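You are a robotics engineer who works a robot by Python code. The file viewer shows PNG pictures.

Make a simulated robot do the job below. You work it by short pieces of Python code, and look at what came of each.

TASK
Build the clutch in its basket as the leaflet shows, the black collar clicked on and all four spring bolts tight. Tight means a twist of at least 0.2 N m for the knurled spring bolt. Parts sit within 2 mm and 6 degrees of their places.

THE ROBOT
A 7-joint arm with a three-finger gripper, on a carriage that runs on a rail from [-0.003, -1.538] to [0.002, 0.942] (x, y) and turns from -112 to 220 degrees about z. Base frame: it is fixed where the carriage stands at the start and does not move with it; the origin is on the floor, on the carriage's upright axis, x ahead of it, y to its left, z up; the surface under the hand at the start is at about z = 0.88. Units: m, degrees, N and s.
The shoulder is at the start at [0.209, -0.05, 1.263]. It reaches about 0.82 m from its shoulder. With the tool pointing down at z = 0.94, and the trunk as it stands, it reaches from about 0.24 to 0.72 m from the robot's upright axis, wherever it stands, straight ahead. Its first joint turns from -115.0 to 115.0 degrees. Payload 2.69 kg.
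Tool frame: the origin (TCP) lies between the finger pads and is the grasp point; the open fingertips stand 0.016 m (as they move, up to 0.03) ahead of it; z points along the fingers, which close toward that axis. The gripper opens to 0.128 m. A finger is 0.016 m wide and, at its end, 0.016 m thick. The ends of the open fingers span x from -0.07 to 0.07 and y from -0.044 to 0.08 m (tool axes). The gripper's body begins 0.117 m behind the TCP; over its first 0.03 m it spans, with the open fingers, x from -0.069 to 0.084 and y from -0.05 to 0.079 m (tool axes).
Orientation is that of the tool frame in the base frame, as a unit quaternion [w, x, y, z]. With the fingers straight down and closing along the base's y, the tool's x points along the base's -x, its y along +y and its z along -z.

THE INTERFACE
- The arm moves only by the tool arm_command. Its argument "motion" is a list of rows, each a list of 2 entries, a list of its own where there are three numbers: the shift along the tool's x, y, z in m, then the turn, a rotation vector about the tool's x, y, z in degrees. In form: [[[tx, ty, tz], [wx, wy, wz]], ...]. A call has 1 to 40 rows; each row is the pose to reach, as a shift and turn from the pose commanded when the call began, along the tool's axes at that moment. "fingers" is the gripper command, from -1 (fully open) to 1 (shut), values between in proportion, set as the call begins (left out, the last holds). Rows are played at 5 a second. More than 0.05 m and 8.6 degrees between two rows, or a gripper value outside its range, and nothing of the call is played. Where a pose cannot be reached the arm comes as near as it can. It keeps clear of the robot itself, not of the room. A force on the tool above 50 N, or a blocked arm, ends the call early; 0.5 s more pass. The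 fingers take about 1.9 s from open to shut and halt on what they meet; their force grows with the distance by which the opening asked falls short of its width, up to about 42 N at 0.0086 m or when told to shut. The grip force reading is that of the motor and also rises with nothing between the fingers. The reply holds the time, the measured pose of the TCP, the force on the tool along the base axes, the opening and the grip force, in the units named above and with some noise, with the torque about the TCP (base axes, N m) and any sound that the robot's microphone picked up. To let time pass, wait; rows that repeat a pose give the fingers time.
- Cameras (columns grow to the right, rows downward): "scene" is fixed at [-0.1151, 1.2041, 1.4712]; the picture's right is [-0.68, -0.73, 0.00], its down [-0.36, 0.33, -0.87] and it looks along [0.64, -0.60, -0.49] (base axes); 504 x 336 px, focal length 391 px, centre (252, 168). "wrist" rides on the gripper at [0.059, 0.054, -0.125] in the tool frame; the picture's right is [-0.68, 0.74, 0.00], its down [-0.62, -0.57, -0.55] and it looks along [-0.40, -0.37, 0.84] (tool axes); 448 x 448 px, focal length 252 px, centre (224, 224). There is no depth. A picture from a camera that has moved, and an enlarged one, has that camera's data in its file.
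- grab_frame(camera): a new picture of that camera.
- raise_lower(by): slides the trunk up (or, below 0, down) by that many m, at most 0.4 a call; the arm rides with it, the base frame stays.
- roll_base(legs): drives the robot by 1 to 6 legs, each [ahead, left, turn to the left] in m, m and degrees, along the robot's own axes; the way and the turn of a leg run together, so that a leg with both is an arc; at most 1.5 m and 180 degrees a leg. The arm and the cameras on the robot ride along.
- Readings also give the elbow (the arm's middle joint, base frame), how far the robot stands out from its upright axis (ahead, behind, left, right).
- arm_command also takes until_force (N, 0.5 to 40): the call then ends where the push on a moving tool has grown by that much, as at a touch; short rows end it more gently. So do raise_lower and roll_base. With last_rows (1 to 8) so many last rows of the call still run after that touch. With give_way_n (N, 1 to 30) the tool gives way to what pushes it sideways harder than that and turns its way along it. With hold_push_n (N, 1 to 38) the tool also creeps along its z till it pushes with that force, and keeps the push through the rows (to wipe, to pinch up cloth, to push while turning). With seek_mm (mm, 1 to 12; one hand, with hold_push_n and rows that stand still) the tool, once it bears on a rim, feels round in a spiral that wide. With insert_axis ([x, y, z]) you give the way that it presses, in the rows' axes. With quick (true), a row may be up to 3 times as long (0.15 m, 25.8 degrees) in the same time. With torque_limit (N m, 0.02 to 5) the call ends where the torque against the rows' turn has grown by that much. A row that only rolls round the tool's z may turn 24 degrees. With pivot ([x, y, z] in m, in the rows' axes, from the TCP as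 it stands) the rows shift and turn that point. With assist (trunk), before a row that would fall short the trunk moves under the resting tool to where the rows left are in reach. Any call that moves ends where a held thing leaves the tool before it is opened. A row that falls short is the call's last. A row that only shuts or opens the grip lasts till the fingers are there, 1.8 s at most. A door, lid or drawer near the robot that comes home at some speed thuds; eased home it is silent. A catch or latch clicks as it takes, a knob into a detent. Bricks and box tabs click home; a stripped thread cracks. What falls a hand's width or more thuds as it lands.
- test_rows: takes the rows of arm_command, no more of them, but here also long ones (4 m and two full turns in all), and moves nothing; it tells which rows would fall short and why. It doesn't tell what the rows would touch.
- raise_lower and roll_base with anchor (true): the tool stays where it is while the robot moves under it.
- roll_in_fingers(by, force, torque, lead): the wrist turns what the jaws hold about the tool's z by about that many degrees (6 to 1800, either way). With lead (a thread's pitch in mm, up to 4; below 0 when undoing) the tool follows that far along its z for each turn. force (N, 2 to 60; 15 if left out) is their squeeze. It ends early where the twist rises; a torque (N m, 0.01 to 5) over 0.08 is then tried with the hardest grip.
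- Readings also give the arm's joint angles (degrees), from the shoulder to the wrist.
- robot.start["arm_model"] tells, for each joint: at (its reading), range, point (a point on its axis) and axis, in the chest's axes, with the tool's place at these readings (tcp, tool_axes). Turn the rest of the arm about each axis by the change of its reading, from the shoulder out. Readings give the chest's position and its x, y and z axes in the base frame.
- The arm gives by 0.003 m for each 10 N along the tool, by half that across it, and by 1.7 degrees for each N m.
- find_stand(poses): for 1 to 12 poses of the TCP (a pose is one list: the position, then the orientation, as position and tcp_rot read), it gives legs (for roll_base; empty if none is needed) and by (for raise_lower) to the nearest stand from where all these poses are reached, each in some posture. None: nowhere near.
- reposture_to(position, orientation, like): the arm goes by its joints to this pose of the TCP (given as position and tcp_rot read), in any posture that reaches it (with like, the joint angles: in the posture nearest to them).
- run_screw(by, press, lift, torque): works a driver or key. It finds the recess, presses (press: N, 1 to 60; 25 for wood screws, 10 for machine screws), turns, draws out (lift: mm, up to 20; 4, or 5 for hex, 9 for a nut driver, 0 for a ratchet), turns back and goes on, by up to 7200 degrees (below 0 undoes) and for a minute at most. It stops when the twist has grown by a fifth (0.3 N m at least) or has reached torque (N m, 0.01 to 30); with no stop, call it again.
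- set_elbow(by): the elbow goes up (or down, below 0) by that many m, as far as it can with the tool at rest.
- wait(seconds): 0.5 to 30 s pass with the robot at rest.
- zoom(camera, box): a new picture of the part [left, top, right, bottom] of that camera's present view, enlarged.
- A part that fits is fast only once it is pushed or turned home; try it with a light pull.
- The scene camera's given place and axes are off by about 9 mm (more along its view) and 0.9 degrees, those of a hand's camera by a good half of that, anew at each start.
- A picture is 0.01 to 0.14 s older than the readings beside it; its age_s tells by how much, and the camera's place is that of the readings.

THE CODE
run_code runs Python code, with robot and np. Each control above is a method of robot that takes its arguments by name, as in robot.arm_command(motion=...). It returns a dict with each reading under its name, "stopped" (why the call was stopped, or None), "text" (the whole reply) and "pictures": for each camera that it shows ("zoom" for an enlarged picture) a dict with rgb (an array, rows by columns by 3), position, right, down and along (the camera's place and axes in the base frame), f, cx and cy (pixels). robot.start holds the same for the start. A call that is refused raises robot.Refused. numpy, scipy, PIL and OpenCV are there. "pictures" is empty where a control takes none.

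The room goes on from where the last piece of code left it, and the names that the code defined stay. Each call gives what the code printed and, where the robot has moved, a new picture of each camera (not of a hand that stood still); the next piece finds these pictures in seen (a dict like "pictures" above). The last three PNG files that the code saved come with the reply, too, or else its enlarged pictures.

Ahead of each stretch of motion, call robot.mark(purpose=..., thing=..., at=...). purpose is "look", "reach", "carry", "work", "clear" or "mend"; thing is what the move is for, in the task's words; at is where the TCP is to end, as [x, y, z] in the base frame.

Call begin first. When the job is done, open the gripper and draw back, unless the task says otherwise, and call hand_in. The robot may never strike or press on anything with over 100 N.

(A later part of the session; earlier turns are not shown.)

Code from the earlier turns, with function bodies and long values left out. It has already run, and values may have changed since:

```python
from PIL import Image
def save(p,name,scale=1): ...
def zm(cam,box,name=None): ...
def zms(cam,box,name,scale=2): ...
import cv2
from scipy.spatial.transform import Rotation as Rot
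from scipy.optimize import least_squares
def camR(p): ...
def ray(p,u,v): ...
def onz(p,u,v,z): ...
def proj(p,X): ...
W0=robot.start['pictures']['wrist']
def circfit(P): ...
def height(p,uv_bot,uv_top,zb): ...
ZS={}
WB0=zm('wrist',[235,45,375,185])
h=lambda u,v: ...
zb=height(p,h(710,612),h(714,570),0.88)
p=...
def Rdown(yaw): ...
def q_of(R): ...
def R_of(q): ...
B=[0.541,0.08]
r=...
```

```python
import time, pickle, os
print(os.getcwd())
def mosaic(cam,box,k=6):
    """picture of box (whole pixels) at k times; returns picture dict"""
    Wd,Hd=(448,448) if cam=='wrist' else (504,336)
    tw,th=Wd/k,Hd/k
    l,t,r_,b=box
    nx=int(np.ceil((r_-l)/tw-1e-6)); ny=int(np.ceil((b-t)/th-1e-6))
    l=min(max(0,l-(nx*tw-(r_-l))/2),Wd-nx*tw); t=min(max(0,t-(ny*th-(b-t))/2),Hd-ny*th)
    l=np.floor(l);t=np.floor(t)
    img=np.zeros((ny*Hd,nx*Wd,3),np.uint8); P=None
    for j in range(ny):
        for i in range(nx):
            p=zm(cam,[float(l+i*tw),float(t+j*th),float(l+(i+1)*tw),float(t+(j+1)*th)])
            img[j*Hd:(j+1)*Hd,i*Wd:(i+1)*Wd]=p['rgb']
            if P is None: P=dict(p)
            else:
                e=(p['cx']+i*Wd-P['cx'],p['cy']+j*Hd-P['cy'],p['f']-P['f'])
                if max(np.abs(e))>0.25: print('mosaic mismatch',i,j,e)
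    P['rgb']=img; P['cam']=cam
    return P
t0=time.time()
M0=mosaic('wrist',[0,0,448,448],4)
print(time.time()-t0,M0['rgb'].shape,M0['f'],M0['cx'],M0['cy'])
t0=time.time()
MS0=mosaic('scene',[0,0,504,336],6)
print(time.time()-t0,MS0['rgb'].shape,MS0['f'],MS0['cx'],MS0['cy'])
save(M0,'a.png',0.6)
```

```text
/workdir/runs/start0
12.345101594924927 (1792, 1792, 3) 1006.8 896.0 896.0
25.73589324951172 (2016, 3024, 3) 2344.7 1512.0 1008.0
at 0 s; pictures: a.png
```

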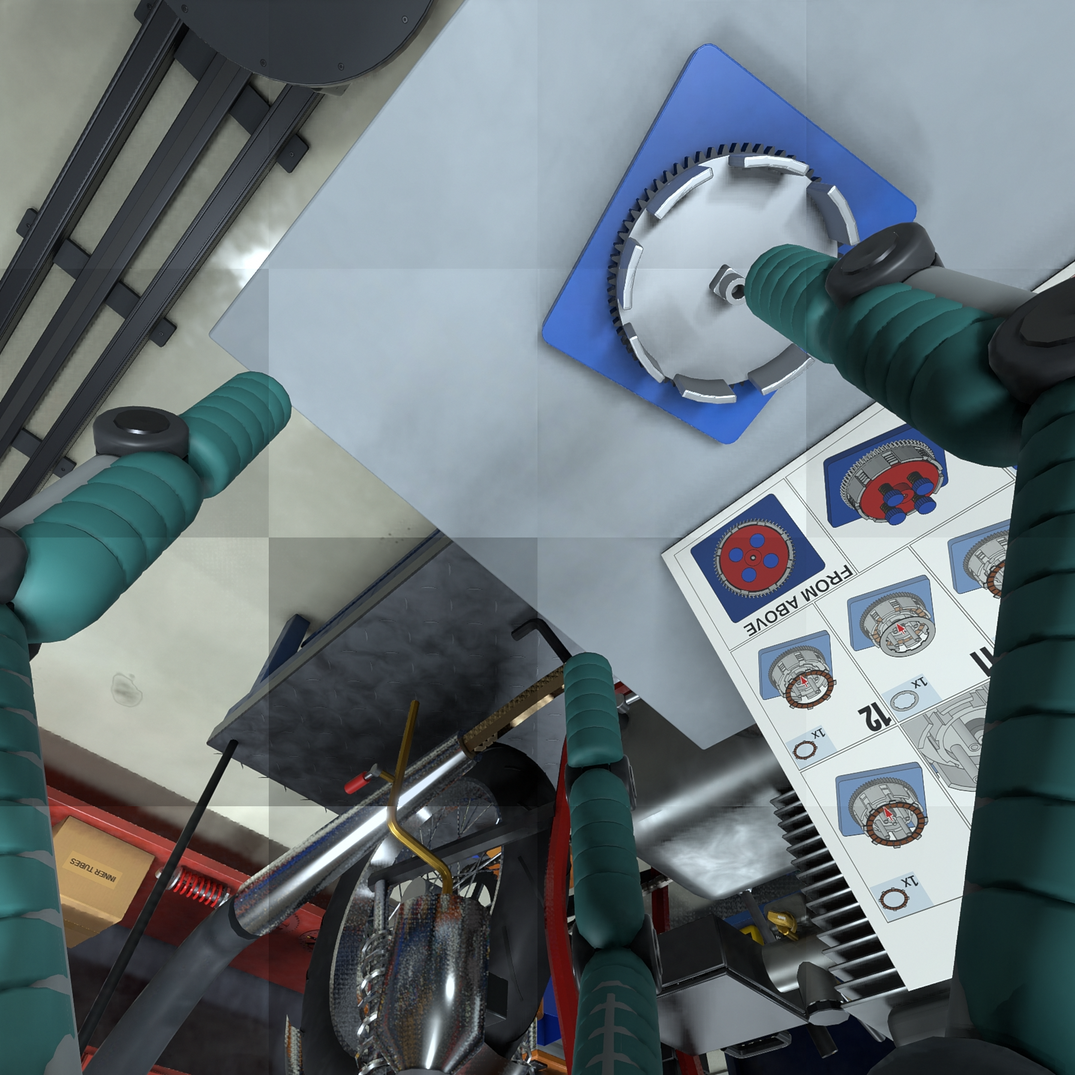

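```python
last=robot.start; LOG=[]
def rec(r,show=True):
    global last
    if r.get('position') is not None: last=r
    LOG.append({k:v for k,v in r.items() if k!='pictures'})
    if show:
        R=R_of(r['tcp_rot']); e=(R*Rdown(0).inv()).as_euler('zyx',degrees=True)
        print('t',r['time'],'pos',np.array(r['position']),'yaw/ry/rx',np.round(e,2),'F',r['contact_force'],'M',r['moment'],'w',r['width'],'ff',r['finger_force'],'stop',r['stopped'])
        extra=[l for l in r['text'].split('\n') if l.split(':')[0] not in ('time','position','tcp_rot','contact_force','moment','width','finger_force','elbow','stands out','chest position','chest axes')]
        print('   ',' | '.join(extra))
    return r
def cur(): return np.array(last['position'],float),R_of(last['tcp_rot'])
def dense(p0,R0,wps,blend):
    from scipy.spatial.transform import Slerp
    P=[np.array(p0,float)]+[np.array(w[0],float) for w in wps]
    Rs=[R0]
    for w in wps: Rs.append(w[1] if w[1] is not None else Rs[-1])
    n=len(P); sl=Slerp(np.arange(n),Rot.concatenate(Rs))
    pts=[];us=[]
    L=[np.linalg.norm(P[i+1]-P[i]) for i in range(n-1)]
    a=[0]*n;b=[0]*n
    for i in range(1,n-1):
        a[i]=min(blend,0.5*L[i-1])/max(L[i-1],1e-9); b[i]=min(blend,0.5*L[i])/max(L[i],1e-9)
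    for i in range(n-1):
        for s in np.linspace(b[i],1-a[i+1],60): pts.append(P[i]+s*(P[i+1]-P[i])); us.append(i+s)
        if i<n-2:
            A=P[i]+(1-a[i+1])*(P[i+1]-P[i]); C=P[i+1]+b[i+1]*(P[i+2]-P[i+1])
            ua,ub,uc=i+1-a[i+1],i+1,i+1+b[i+1]
            for s in np.linspace(0,1,40)[1:-1]:
                pts.append((1-s)**2*A+2*s*(1-s)*P[i+1]+s*s*C); us.append((1-s)**2*ua+2*s*(1-s)*ub+s*s*uc)
    return np.array(pts),sl(np.clip(us,0,n-1))
def plan(wps,v=0.2,w=36,blend=0.04,start=None,minrows=1,ramp=2.0):
    p0,R0=start if start is not None else cur()
    P,R=dense(p0,R0,wps,blend)
    dt=np.maximum(np.linalg.norm(np.diff(P,axis=0),axis=1)/v,np.degrees((R[:-1].inv()*R[1:]).magnitude())/w)+1e-9
    T=np.r_[0,np.cumsum(dt)]; n=max(minrows,int(np.ceil(T[-1]/0.2+ramp-0.5)),1)
    wt=np.minimum(1,np.minimum((np.arange(n)+0.7)/(ramp+0.2),(n-np.arange(n)-0.3)/(ramp+0.2)))
    s=np.cumsum(wt)/wt.sum()*T[-1]
    from scipy.spatial.transform import Slerp
    Ps=np.array([np.interp(s,T,P[:,k]) for k in range(3)]).T; Rs=Slerp(T,R)(np.clip(s,0,T[-1]))
    return [[R0.inv().apply(Ps[i]-p0).tolist(),(R0.inv()*Rs[i]).as_rotvec(degrees=True).tolist()] for i in range(n)]
def fcmd(wd): return float(np.clip(1-2*wd/0.1283,-1,1))
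def go(wps,width=None,v=0.2,w=36,blend=0.04,minrows=1,hold=0,start=None,ramp=2.0,**kw):
    rows=plan(wps,v,w,blend,start,minrows,ramp); rows+= [rows[-1]]*hold
    if width is not None: kw['fingers']=fcmd(width)
    return rec(robot.arm_command(motion=rows,**kw))
def test(wps,**k): return robot.test_rows(motion=plan(wps,**k))['text']
VIEWS={'start':dict(pic=M0,r=robot.start)}
robot.mark(purpose='reach',thing='brass washer',at=[0.578,0.455,0.915])
r=rec(robot.roll_base(legs=[[0.0006,0.30,0.0]]))
print(r['tcp_rot'],r['pictures'].keys())
```

```text
t 2.4 pos [0.4764 0.2841 1.1574] yaw/ry/rx [-0.46  0.   -0.  ] F [0.4, 0.3, 0.1] M [-0.03, 0.02, -0.02] w 0.1283 ff 0.0 stop None
    joint angles: [18.5, -27.1, 7.2, 123.8, -15.3, 57.3, -6.7] | trunk travel left (down, up): [-0.9, 0.09] | robot x, y, heading: [0.0014, 0.2985, -0.0]
[0.0, 0.004, 1.0, 0.0] dict_keys([])
at 2 s; pictures: scene, wrist
```

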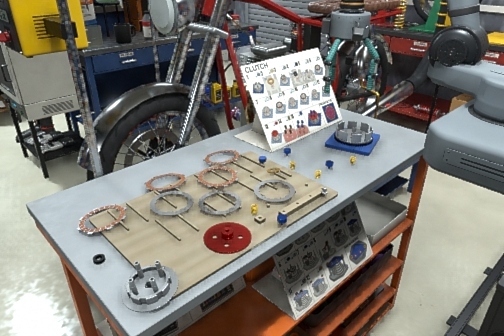

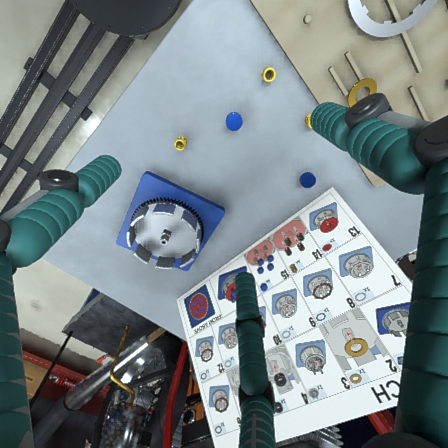

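```python
def toolcam(p,r):
    R=R_of(r['tcp_rot']); return R.inv().apply(np.array(p['position'])-np.array(r['position'])), R.inv().as_matrix()@camR(p)
print(toolcam(W0,robot.start)); print(toolcam(seen['wrist'],last))
M1=mosaic('wrist',[0,0,448,448],4); VIEWS['v1']=dict(pic=M1,r=last)
print({k:v for k,v in M1.items() if k!='rgb'})
save(M1,'a.png',0.6)
im=Image.fromarray(M1['rgb']).crop((680,720,1700,1792)).rotate(180+20,Image.BICUBIC,expand=True); im.save('b.png')
```

```text
(array([ 0.0584,  0.0546, -0.126 ]), array([[-0.6766, -0.6151, -0.4047],
       [ 0.7363, -0.5666, -0.37  ],
       [-0.0017, -0.5483,  0.8362]]))
(array([ 0.0592,  0.054 , -0.1259]), array([[-0.6743, -0.6166, -0.4064],
       [ 0.7385, -0.5638, -0.3699],
       [-0.001 , -0.5495,  0.8355]]))
{'position': array([0.4176, 0.3386, 1.2833]), 'right': array([0.6802, 0.7331, 0.001 ]), 'down': array([ 0.6121, -0.5687,  0.5495]), 'along': array([ 0.4034, -0.3731, -0.8355]), 'f': 1006.8, 'cx': 896.0, 'cy': 896.0, 'age_s': 0.028, 'cam': 'wrist'}
at 2 s; pictures: a.png, b.png
```

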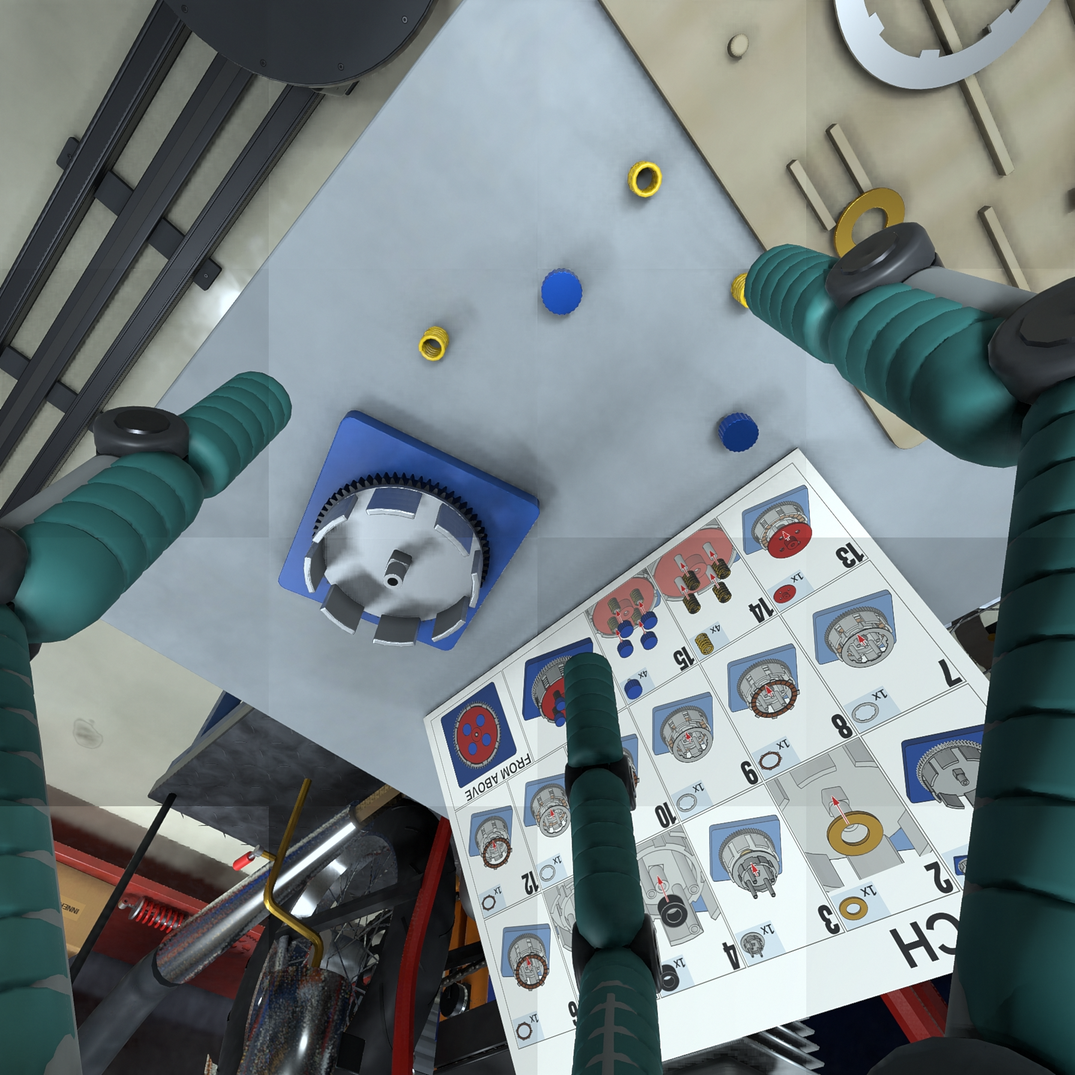

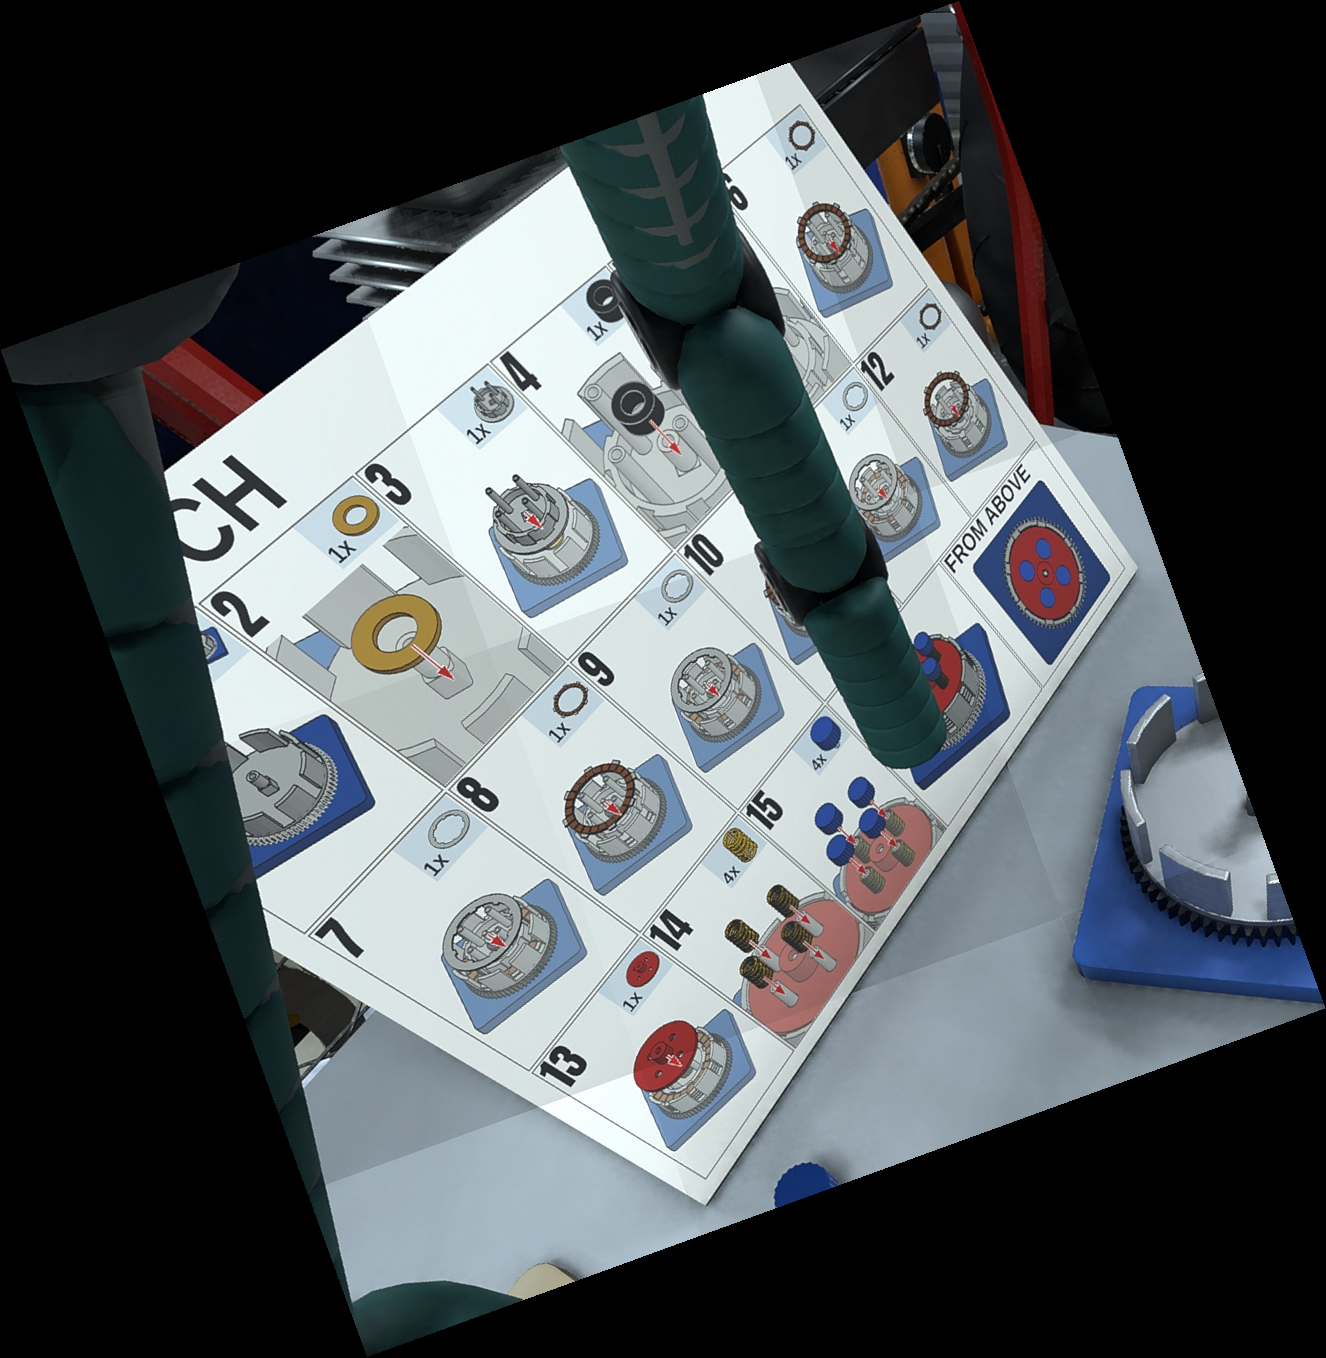

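```python
k=1/0.6
for nm,q in [('washer near',(885,188)),('washer left',(834,238)),('washer right',(904,208)),('rail1a',(834,128)),('rail1b',(866,188)),('rail2a',(792,164)),('rail2b',(830,225))]:
    print(nm,onz(M1,q[0]*k,q[1]*k,0.893))
def tri(obs):
    A=np.zeros((3,3));b=np.zeros(3)
    for p,u,v in obs:
        o,d=ray(p,u,v); Q=np.eye(3)-np.outer(d,d); A+=Q; b+=Q@o
    X=np.linalg.solve(A,b); return X,[np.round(proj(p,X)[0]-[u,v],1) for p,u,v in obs]
print('shaft',tri([(M0,737*k,291*k),(M1,393*k,580*k)]))
print('leaf corner',tri([(M0,662*k,553*k),(M1,424*k,718*k)]))
print('table corner',tri([(M0,210*k,334*k),(M1,104*k,622*k)]))
def crop(p,box,name=None,scale=1):
    l,t,r_,b=[int(round(x)) for x in box]; l=max(l,0);t=max(t,0)
    q=dict(p); im=p['rgb'][t:b,l:r_]
    if scale!=1: im=cv2.resize(im,None,fx=scale,fy=scale,interpolation=cv2.INTER_CUBIC)
    q['rgb']=im; q['f']=p['f']*scale; q['cx']=(p['cx']-l)*scale; q['cy']=(p['cy']-t)*scale
    if name: save(q,name)
    return q
c=crop(M1,[1280,160,1600,480],'a.png',3)
```

```text
washer near [0.5667 0.4664 0.893 ]
washer left [0.5704 0.4333 0.893 ]
washer right [0.5834 0.4699 0.893 ]
rail1a [0.5217 0.4589 0.893 ]
rail1b [0.5594 0.4586 0.893 ]
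rail2a [0.521  0.4341 0.893 ]
rail2b [0.5626 0.4348 0.893 ]
shaft (array([0.5422, 0.0799, 0.9328]), [array([0.1, 0.1]), array([-0., -0.])])
leaf corner (array([ 0.6916, -0.0687,  0.8814]), [array([0.2, 0.4]), array([-0.2, -0.3])])
table corner (array([ 0.3882, -0.1492,  0.919 ]), [array([94.7, 42.2]), array([-79.3, -15.1])])
at 2 s; pictures: a.png
```

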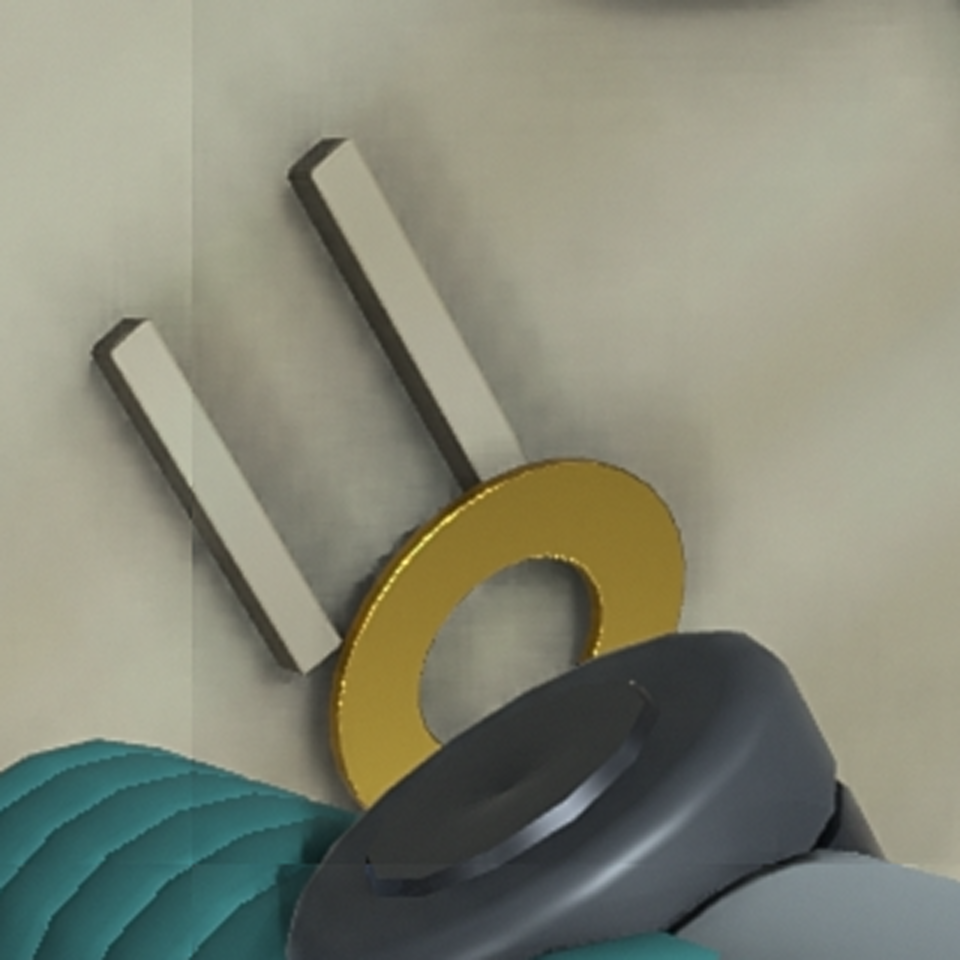

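```python
wp=[([0.577,0.451,0.965],Rdown(-21))]
print(test(wp))
r=go(wp,width=0.052,hold=1)
print(r['pictures'].keys())
```

```text
every row is in reach
t 4.8 pos [0.5753 0.4491 0.9645] yaw/ry/rx [-20.85  -0.09  -0.13] F [0.1, 1.2, 0.4] M [-0.01, -0.03, -0.01] w 0.0517 ff 0.1 stop None
    joint angles: [-2.2, -21.0, 51.7, 100.1, -8.7, 32.7, 35.5] | joints allow a turn about the tool's z of: [150.0, -210.0] | trunk travel left (down, up): [-0.9, 0.09] | robot x, y, heading: [0.0014, 0.2988, -0.0]
dict_keys([])
at 5 s; pictures: scene, wrist
```

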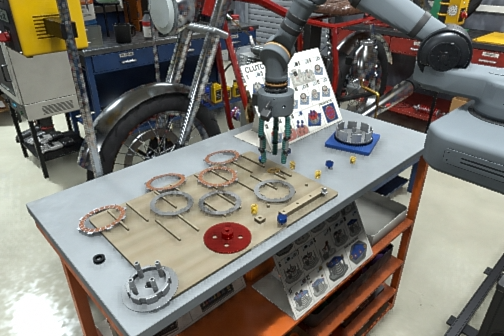

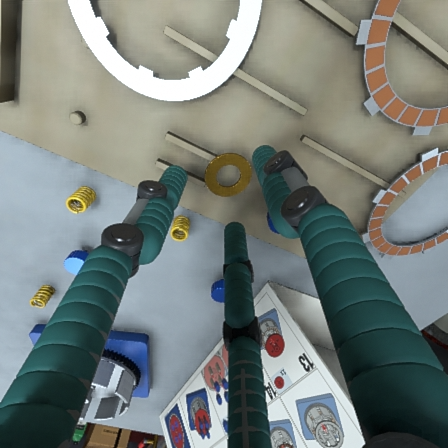

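```python
print(toolcam(seen['wrist'],last))
M2=mosaic('wrist',[0,0,448,448],4); VIEWS['v2']=dict(pic=M2,r=last)
Z2=mosaic('wrist',[150,120,299,269],6)
save(M2,'a.png',0.6); save(Z2,'b.png')
SG2=zm('scene',[235,115,319,171]); save(SG2,'c.png',2)
```

```text
(array([ 0.0579,  0.0552, -0.1251]), array([[-0.6747, -0.6182, -0.4034],
       [ 0.7382, -0.5636, -0.3709],
       [ 0.0019, -0.548 ,  0.8365]]))
mosaic mismatch 1 0 (0.30000000000001137, 0.0, 0.0)
mosaic mismatch 0 1 (0.0, 0.2999999999999545, 0.0)
mosaic mismatch 1 1 (0.0, 0.2999999999999545, 2.099999999999909)
at 5 s; pictures: a.png, b.png, c.png
```

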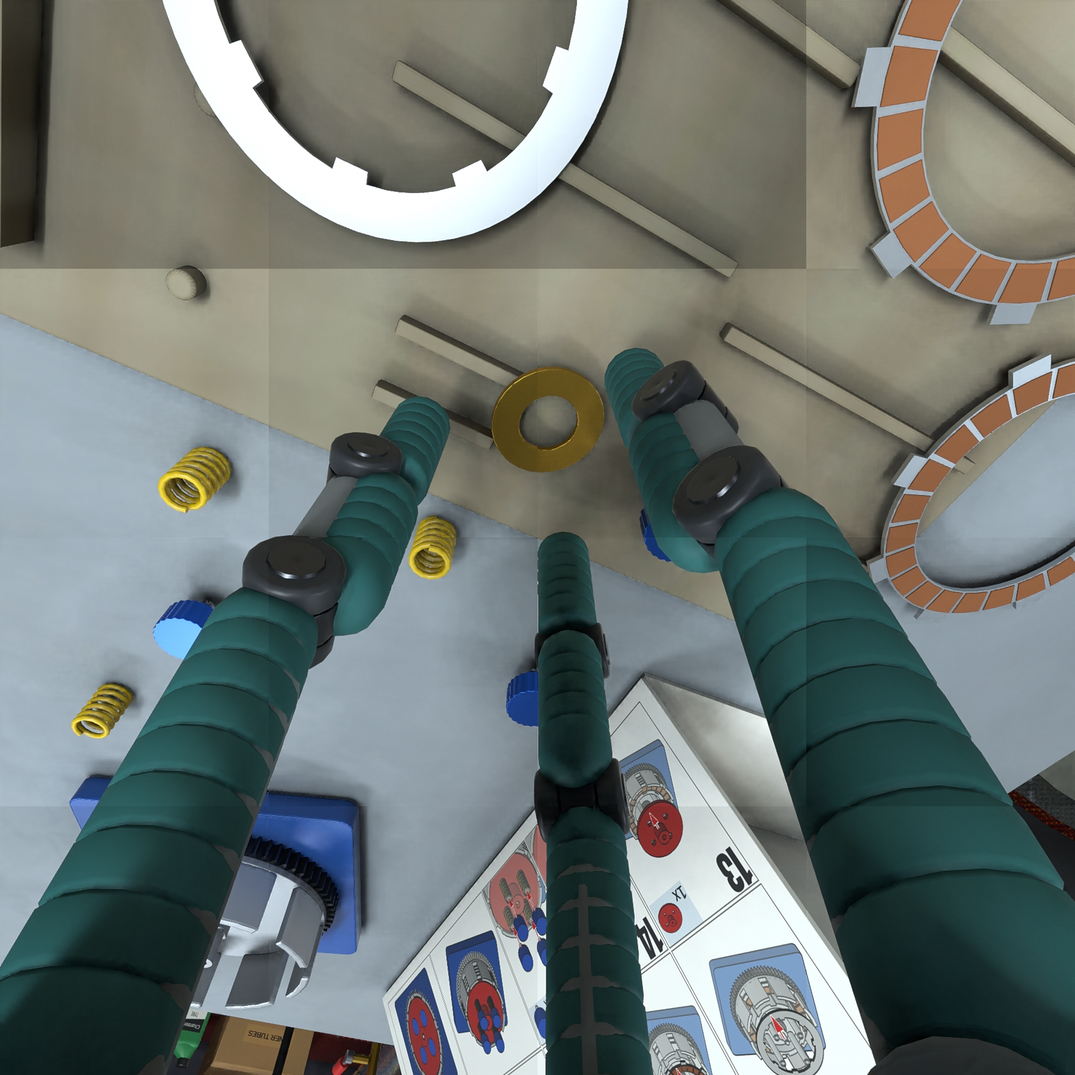

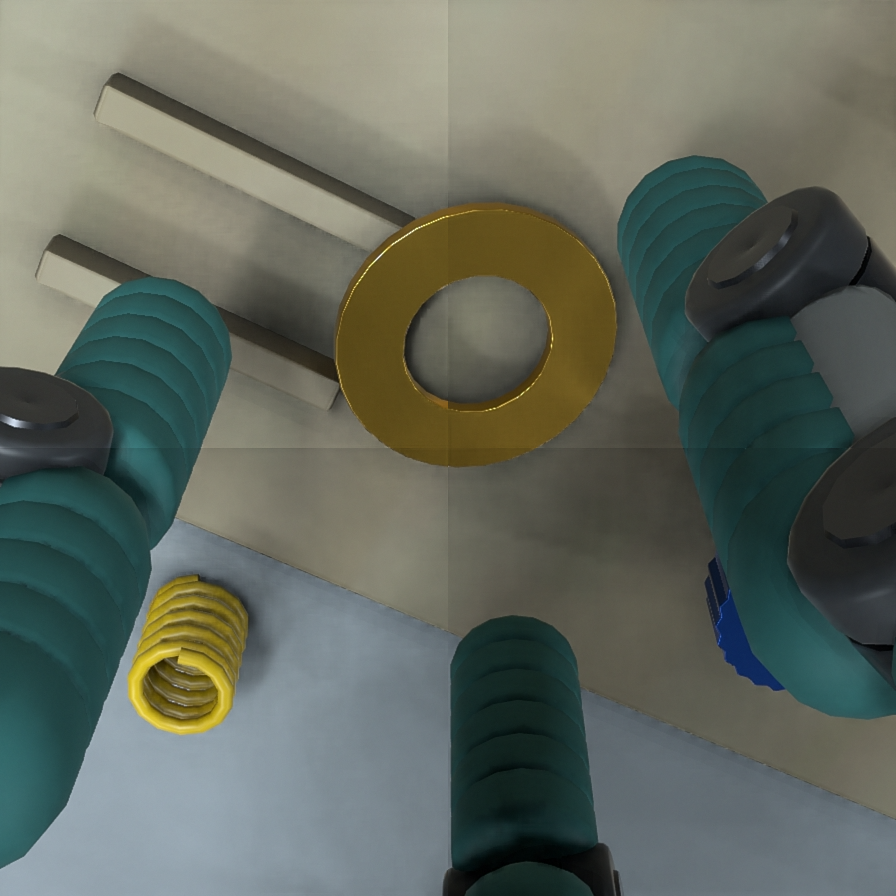

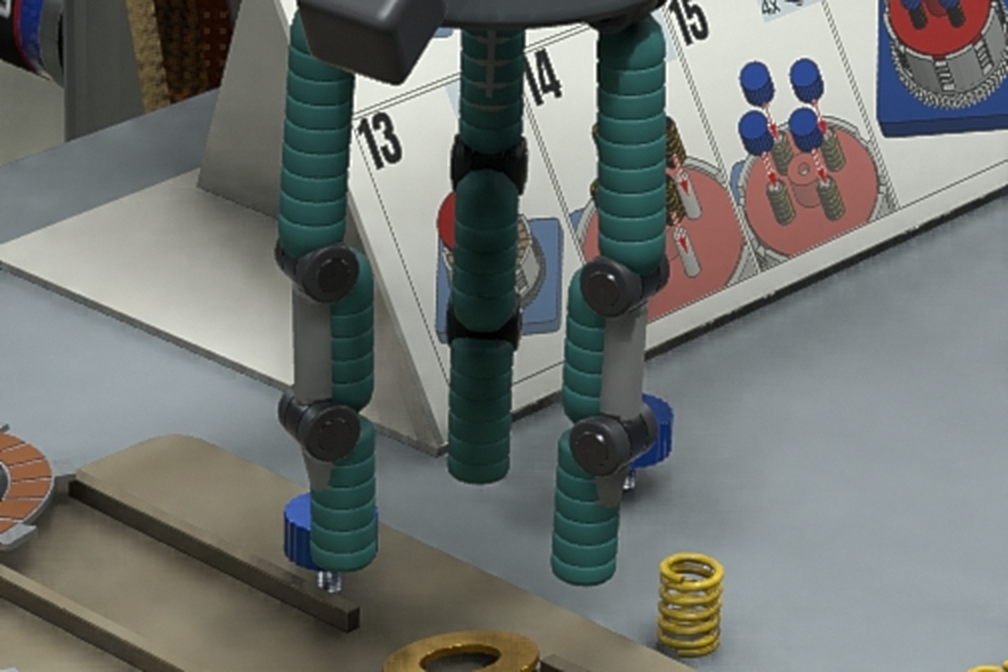

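```python
Z2=mosaic('wrist',[145,115,305,275],5.6)
k=1/0.6
LBR=tri([(M0,662*k,553*k),(M1,424*k,718*k),(M2,384*k,995*k)]); LBL=tri([(M1,798*k,449*k),(M2,644*k,674*k)]); LT=tri([(M0,893*k,898*k),(M1,525*k,1029*k)])
print(LBR,LBL,LT)
O=LBL[0]; ex=LBR[0]-O; Wl=np.linalg.norm(ex); ex/=Wl; ey=LT[0]-O; ey-=ex*(ey@ex); ey/=np.linalg.norm(ey); print(Wl,ex,ey)
def rectify(p,O,ex,ey,w,h,res,interp=cv2.INTER_LINEAR):
    xs=(np.arange(int(w/res))+0.5)*res; ys=(np.arange(int(h/res))+0.5)*res
    X=O[None,None]+xs[None,:,None]*ex+ys[:,None,None]*ey
    uv=proj(p,X.reshape(-1,3)).reshape(len(ys),len(xs),2).astype(np.float32)-0.5
    return cv2.remap(p['rgb'],uv[...,0],uv[...,1],interp)
res=0.0004; Ot=O+ey*0.27
RI=[rectify(p,Ot,ex,-ey,Wl,0.27,res) for p in (M0,M1,M2,MS0)]
Image.fromarray(np.vstack([np.hstack(RI[:2]),np.hstack(RI[2:])])).resize((1600,1000)).save('a.png')
```

```text
(array([ 0.6937, -0.0701,  0.8786]), [array([-0.6,  1.4]), array([ 1.6, -1.2]), array([-1.4,  0.7])]) (array([0.6848, 0.3502, 0.8798]), [array([-0.1, -0.3]), array([0.4, 0.3])]) (array([ 0.8231, -0.0501,  1.1066]), [array([-1.5, -2.4]), array([0.5, 2.1])])
0.42042469711949937 [ 0.021  -0.9998 -0.0028] [0.4948 0.0079 0.869 ]
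at 5 s; pictures: a.png
```

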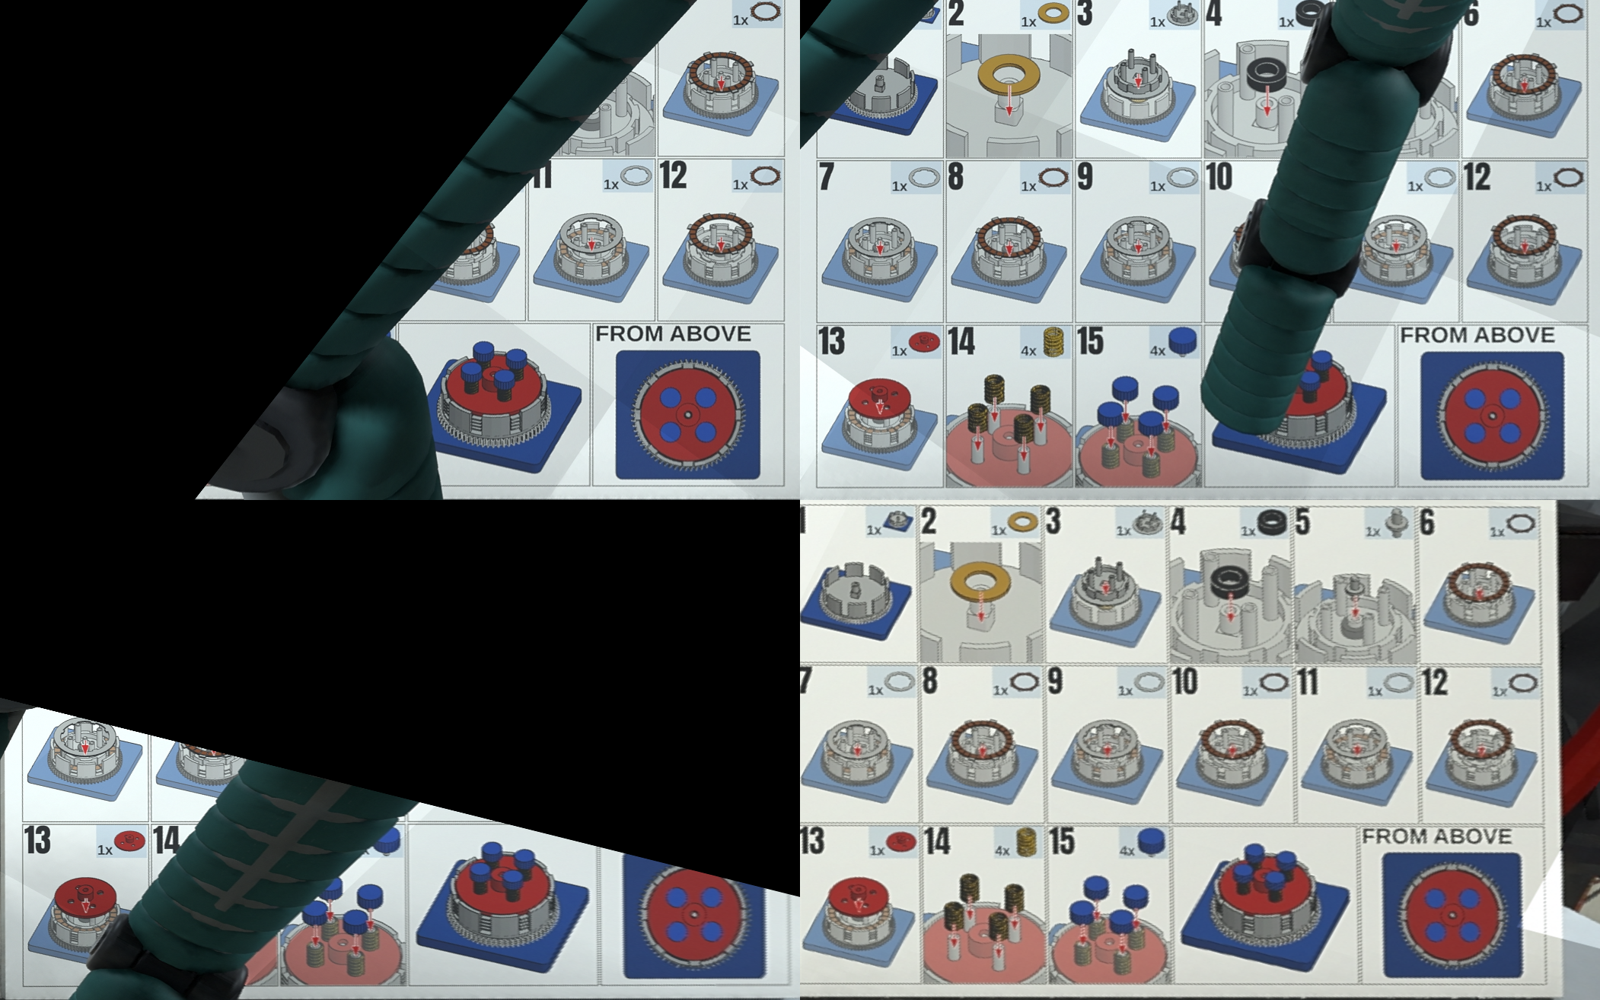

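```python
def gray(im): return cv2.cvtColor(im,cv2.COLOR_RGB2GRAY).astype(np.float32)
def greenmask(im):
    f=im.astype(np.float32); return ((f[...,1]>f[...,0]*1.35+3)&(f[...,2]<f[...,1]*1.15)&(f[...,2]>f[...,0]))
G=[gray(x) for x in RI]
bad=[cv2.dilate((greenmask(x)|(x.sum(2)==0)).astype(np.uint8),np.ones((9,9))) for x in RI]
def ncc(A,B,x,y,hs,sr,x2=None,y2=None):
    x2=x if x2 is None else x2; y2=y if y2 is None else y2
    if min(x,y)-hs<0 or min(x2,y2)-hs-sr<0: return None
    T=A[y-hs:y+hs+1,x-hs:x+hs+1]; I=B[y2-hs-sr:y2+hs+sr+1,x2-hs-sr:x2+hs+sr+1]
    if T.shape!=(2*hs+1,)*2 or I.shape!=(2*hs+2*sr+1,)*2: return None
    c=cv2.matchTemplate(I,T,cv2.TM_CCOEFF_NORMED); j,i=np.unravel_index(c.argmax(),c.shape)
    if i in(0,2*sr) or j in (0,2*sr): return None
    dx=0.5*(c[j,i-1]-c[j,i+1])/(c[j,i-1]-2*c[j,i]+c[j,i+1]); dy=0.5*(c[j-1,i]-c[j+1,i])/(c[j-1,i]-2*c[j,i]+c[j+1,i])
    return x2+i-sr+dx,y2+j-sr+dy,c[j,i]
Gs=[cv2.GaussianBlur(g,(0,0),1.2) for g in G]
cs=cv2.goodFeaturesToTrack(Gs[1],400,0.03,22,blockSize=15,mask=(1-bad[1]).astype(np.uint8))[:,0].astype(int)
TR=[]  # tracks: dict view->uv
pics={'start':M0,'v1':M1,'v2':M2,'scene':MS0}
def r2uv(p,x,y): return proj(p,Ot+ex*(x+0.5)*res-ey*(y+0.5)*res)[0]
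for x,y in cs:
    if bad[1][max(0,y-16):y+17,max(0,x-16):x+17].any(): continue
    t={'v1':r2uv(M1,x,y)}
    for j,nm in [(0,'start'),(2,'v2'),(3,'scene')]:
        m=ncc(Gs[1],Gs[j],x,y,16,14,*( (int(x-34-0.028*x),y+8) if j==3 else (x,y)))
        if m and m[2]>0.9 and not bad[j][max(0,int(m[1])-16):int(m[1])+17,max(0,int(m[0])-16):int(m[0])+17].any(): t[nm]=r2uv(pics[nm],m[0],m[1])
    if len(t)>1: TR.append(t)
print(len(TR),{n:sum(n in t for t in TR) for n in pics})
a_=np.radians(42.58); t_=np.radians(33.25)
ur=np.array([np.cos(a_),np.sin(a_),0]); tm=np.array([0.0589,0.0541,-0.125])
Rm=np.array([[-ur[1],ur[0],0],[-ur[0]*np.cos(t_),-ur[1]*np.cos(t_),-np.sin(t_)],[-ur[0]*np.sin(t_),-ur[1]*np.sin(t_),np.cos(t_)]]).T
print(Rm)
def ortho(M): U,_,V=np.linalg.svd(M); return U@V
def toolpose(p):
    Rt=ortho(camR(p))@Rm.T; return np.array(p['position'])-Rt@tm,Rt
for nm in ('start','v1','v2'):
    pt,Rt=toolpose(pics[nm]); print(nm,pt,VIEWS[nm]['r']['position'],(Rot.from_matrix(Rt)*Rdown(0).inv()).as_euler('zyx',degrees=True))
c=crop(M1,[1280,0,1792,400],'a.png',2); c2=crop(M2,[500,50,1400,800],'b.png',1.2); c3=crop(MS0,[1500,900,2000,1250],'c.png',2)
```

```text
237 {'start': 74, 'v1': 237, 'v2': 48, 'scene': 230}
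[[-0.6766 -0.6158 -0.4037]
 [ 0.7363 -0.5658 -0.371 ]
 [ 0.     -0.5483  0.8363]]
start [ 0.4764 -0.0086  1.1586] [0.4758, -0.0093, 1.1576] [-0.0029 -0.0682  0.0703]
v1 [0.4765 0.2842 1.1584] [0.4764, 0.2841, 1.1574] [-0.2762 -0.0998 -0.0129]
v2 [0.5766 0.4498 0.9646] [0.5753, 0.4491, 0.9645] [-20.6909   0.0152  -0.1616]
at 5 s; pictures: a.png, b.png, c.png
```

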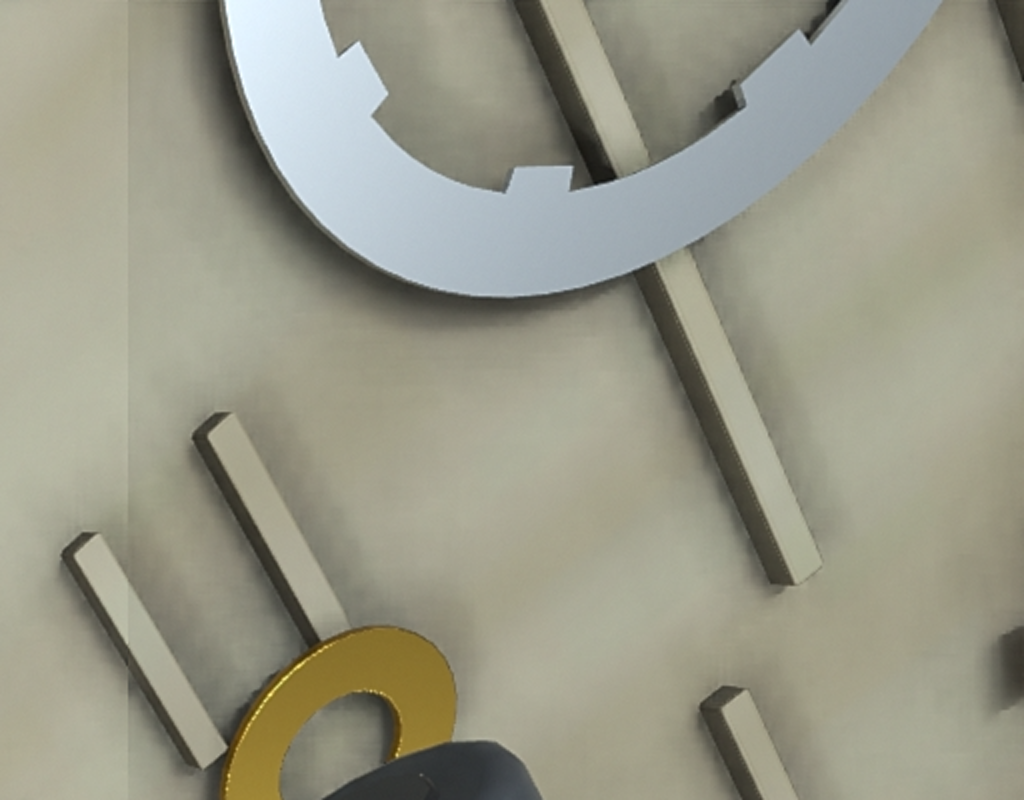

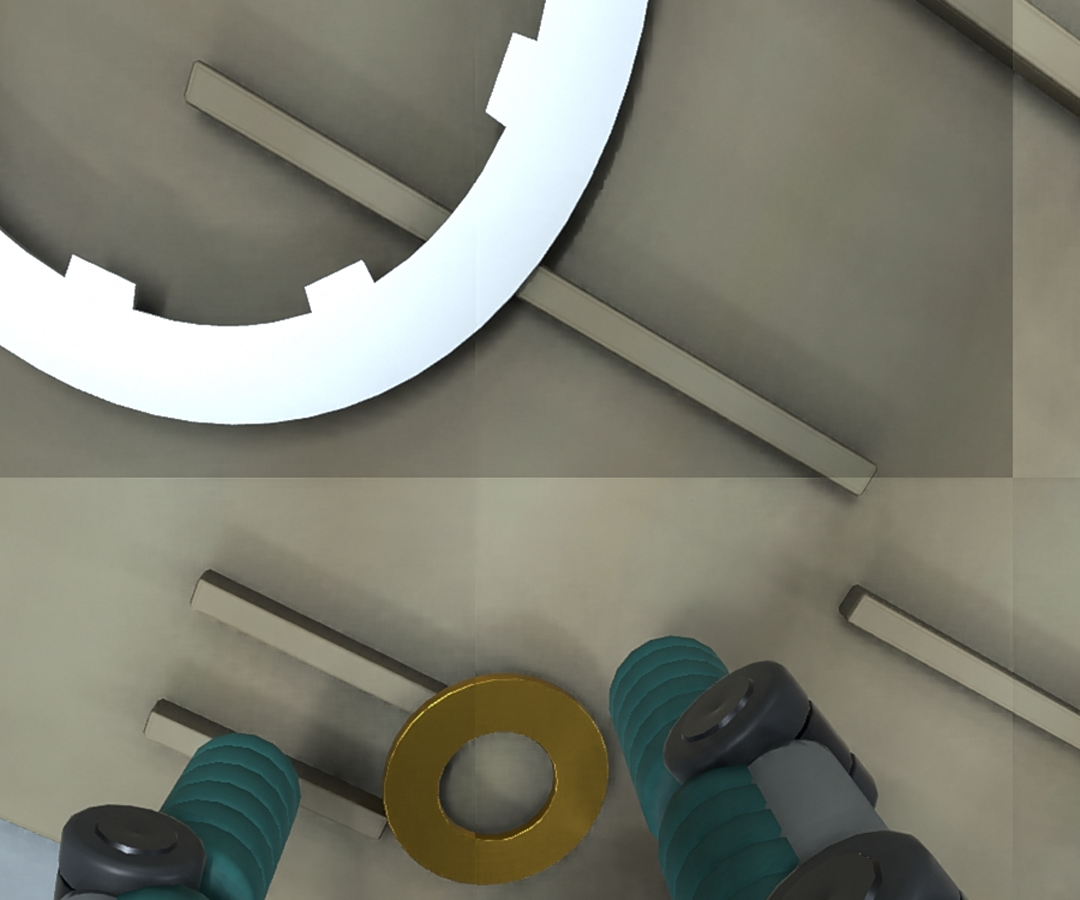

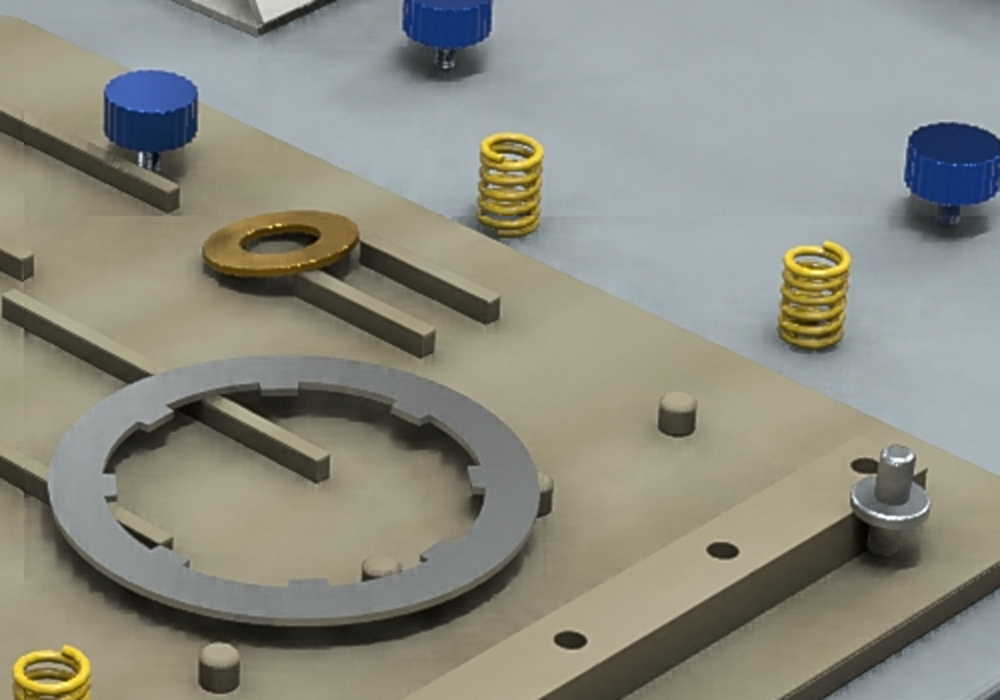

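```python
def uvto(c,p,u,v):  # crop coords -> parent coords
    return np.array([(u-c['cx'])/c['f']*p['f']+p['cx'],(v-c['cy'])/c['f']*p['f']+p['cy']])
for q in [(358,42),(388,94),(512,167),(573,166),(803,30)]: print('c',q,onz(c,*q,0.895))
for q in [(72,255),(135,284),(305,288),(362,260),(486,111),(514,33)]: print('c2',q,onz(c2,*q,0.895))
for q in [(260,389),(298,388),(391,410),(417,420),(470,466),(474,489),(140,428),(172,412)]: print('c3',q,onz(c3,*q,0.895))
```

```text
c (358, 42) [0.4921 0.4957 0.895 ]
c (388, 94) [0.5007 0.4963 0.895 ]
c (512, 167) [0.5214 0.5062 0.895 ]
c (573, 166) [0.5276 0.513  0.895 ]
c (803, 30) [0.5352 0.5442 0.895 ]
c2 (72, 255) [0.4931 0.4931 0.895 ]
c2 (135, 284) [0.5018 0.4937 0.895 ]
c2 (305, 288) [0.5229 0.5038 0.895 ]
c2 (362, 260) [0.5286 0.5103 0.895 ]
c2 (486, 111) [0.5364 0.5325 0.895 ]
c2 (514, 33) [0.5359 0.5411 0.895 ]
c3 (260, 389) [0.535  0.5168 0.895 ]
c3 (298, 388) [0.5291 0.5099 0.895 ]
c3 (391, 410) [0.5074 0.5012 0.895 ]
c3 (417, 420) [0.5002 0.5    0.895 ]
c3 (470, 466) [0.4783 0.5059 0.895 ]
c3 (474, 489) [0.4711 0.5126 0.895 ]
c3 (140, 428) [0.5419 0.5496 0.895 ]
c3 (172, 412) [0.5418 0.5391 0.895 ]
at 5 s; pictures: none, as the robot has not moved
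```

```python
MAN=[]
for a,b,s in [((358,42),(72,255),(417,420)),((388,94),(135,284),(391,410)),((512,167),(305,288),(298,388)),((573,166),(362,260),(260,389)),((803,30),(514,33),(140,428)),
              ((232,414),(205,584),(420,342)),((208,437),(191,603),(435,334)),((97,534),(157,713),(485,308)),((77,556),(145,732),(499,301)),((822,567),(876,469),(3,296)),((795,586),(860,495),(17,290))]:
    MAN.append({'v1':uvto(c,M1,*a),'v2':uvto(c2,M2,*b),'scene':uvto(c3,MS0,*s)})
def fixcam(p,dt,dr,vt=np.zeros(3),vr=np.zeros(3)):
    pt,Rt=toolpose(p); pt=pt+vt; Rt=Rot.from_rotvec(vr).as_matrix()@Rt
    Rc=Rt@Rot.from_rotvec(dr).as_matrix()@Rm; q=dict(p); q['position']=pt+Rt@(tm+dt); q['right'],q['down'],q['along']=Rc.T; q['pt']=pt;q['Rt']=Rt; return q
def fixscene(p,dt,dr):
    Rc=Rot.from_rotvec(dr).as_matrix()@ortho(camR(p)); q=dict(p); q['position']=np.array(p['position'])+dt; q['right'],q['down'],q['along']=Rc.T; return q
def triall(cams,tracks,names):
    n=len(tracks); A=np.zeros((n,3,3)); b=np.zeros((n,3)); data={}
    for nm in names:
        idx=np.array([i for i,t in enumerate(tracks) if nm in t]); 
        if len(idx)==0: continue
        uv=np.array([tracks[i][nm] for i in idx]); p=cams[nm]
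        d=np.c_[(uv[:,0]-p['cx'])/p['f'],(uv[:,1]-p['cy'])/p['f'],np.ones(len(uv))]@camR(p).T; d/=np.linalg.norm(d,axis=1)[:,None]
        Q=np.eye(3)-d[:,:,None]*d[:,None,:]; A[idx]+=Q; b[idx]+=Q@p['position']; data[nm]=(idx,uv)
    X=np.linalg.solve(A,b[...,None])[...,0]
    return X,{nm:(proj(cams[nm],X[idx])-uv) for nm,(idx,uv) in data.items()}
def BA(tracks,wts,wnames,sp,sr):
    def cams(x):
        C={nm:fixcam(pics[nm],x[:3]*1e-3,np.radians(x[3:6]),x[12+6*i:15+6*i]*1e-3,np.radians(x[15+6*i:18+6*i])) for i,nm in enumerate(wnames)}
        C['scene']=fixscene(MS0,x[6:9]*1e-3,np.radians(x[9:12])); return C
    names=wnames+['scene']; ix={nm:np.array([i for i,t in enumerate(tracks) if nm in t]) for nm in names}
    def f(x):
        X,E=triall(cams(x),tracks,names)
        e=np.concatenate([(E[nm]*wts[ix[nm],None]).ravel() for nm in E]); e=np.sign(e)*np.sqrt(2*(np.sqrt(1+e*e)-1))
        return np.r_[e,x[:3]/3,x[3:6]/0.4,x[6:9]/8,x[9:12]/0.7,(x[12:].reshape(-1,6)/([sp]*3+[sr]*3)).ravel()]
    s=least_squares(f,np.zeros(12+6*len(wnames)),diff_step=None,x_scale=1.0)
    cov=np.linalg.inv(s.jac.T@s.jac); X,E=triall(cams(s.x),tracks,names)
    print('cost',s.cost,'wrist',s.x[:6].round(2),'+-',np.sqrt(np.diag(cov))[:6].round(2),'scene',s.x[6:12].round(2)); print(s.x[12:].reshape(-1,6).round(2)); print({nm:np.sqrt((E[nm]**2).mean()).round(2) for nm in E})
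    return s.x,X,cams(s.x)
tracks=TR+MAN; wts=np.r_[np.ones(len(TR))/0.3,np.ones(len(MAN))/0.7]
x,X,C=BA(tracks,wts,['start','v1','v2'],0.02,0.003); print(X[-11:])
x,X,C=BA(tracks,wts,['start','v1','v2'],0.4,0.06); print(X[-11:])
```

```text
cost 239.45358142060746 wrist [-2.16 -3.6  -1.65  0.42  0.21  0.17] +- [0.5  0.57 2.81 0.02 0.05 0.02] scene [-13.7    6.56  -2.09  -0.58  -0.32  -0.31]
[[ 0.   -0.06  0.03 -0.01 -0.   -0.01]
 [-0.    0.06 -0.11  0.01  0.01  0.01]
 [ 0.   -0.    0.09 -0.01 -0.01 -0.  ]]
{'start': np.float64(0.19), 'v1': np.float64(0.22), 'v2': np.float64(1.13), 'scene': np.float64(0.17)}
[[0.4929 0.4884 0.8969]
 [0.5013 0.4889 0.8963]
 [0.5223 0.4987 0.8969]
 [0.5282 0.5054 0.8969]
 [0.5362 0.5368 0.8955]
 [0.5229 0.4542 0.8922]
 [0.5223 0.45   0.8929]
 [0.5228 0.4303 0.8924]
 [0.5224 0.4262 0.893 ]
 [0.6078 0.5152 0.8934]
 [0.6076 0.511  0.8936]]
cost 80.73982401973075 wrist [-0.87 -3.9  -0.17  0.29  0.19  0.2 ] +- [1.9  1.97 2.82 0.09 0.15 0.11] scene [-12.81   5.22  -1.01  -0.45  -0.27  -0.36]
[[-0.14 -0.13 -0.24 -0.03  0.07  0.03]
 [ 0.31  0.04 -0.08  0.01  0.06 -0.  ]
 [-0.15  0.08  0.32 -0.03 -0.12 -0.04]]
{'start': np.float64(0.08), 'v1': np.float64(0.16), 'v2': np.float64(0.78), 'scene': np.float64(0.13)}
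[[0.4919 0.4889 0.8963]
 [0.5003 0.4894 0.8957]
 [0.5212 0.4992 0.8964]
 [0.5272 0.5059 0.8964]
 [0.5351 0.5372 0.8951]
 [0.5218 0.4548 0.8915]
 [0.5212 0.4506 0.8922]
 [0.5217 0.4309 0.8916]
 [0.5213 0.4267 0.8922]
 [0.6066 0.5156 0.8929]
 [0.6064 0.5113 0.8931]]
at 5 s; pictures: none, as the robot has not moved
```

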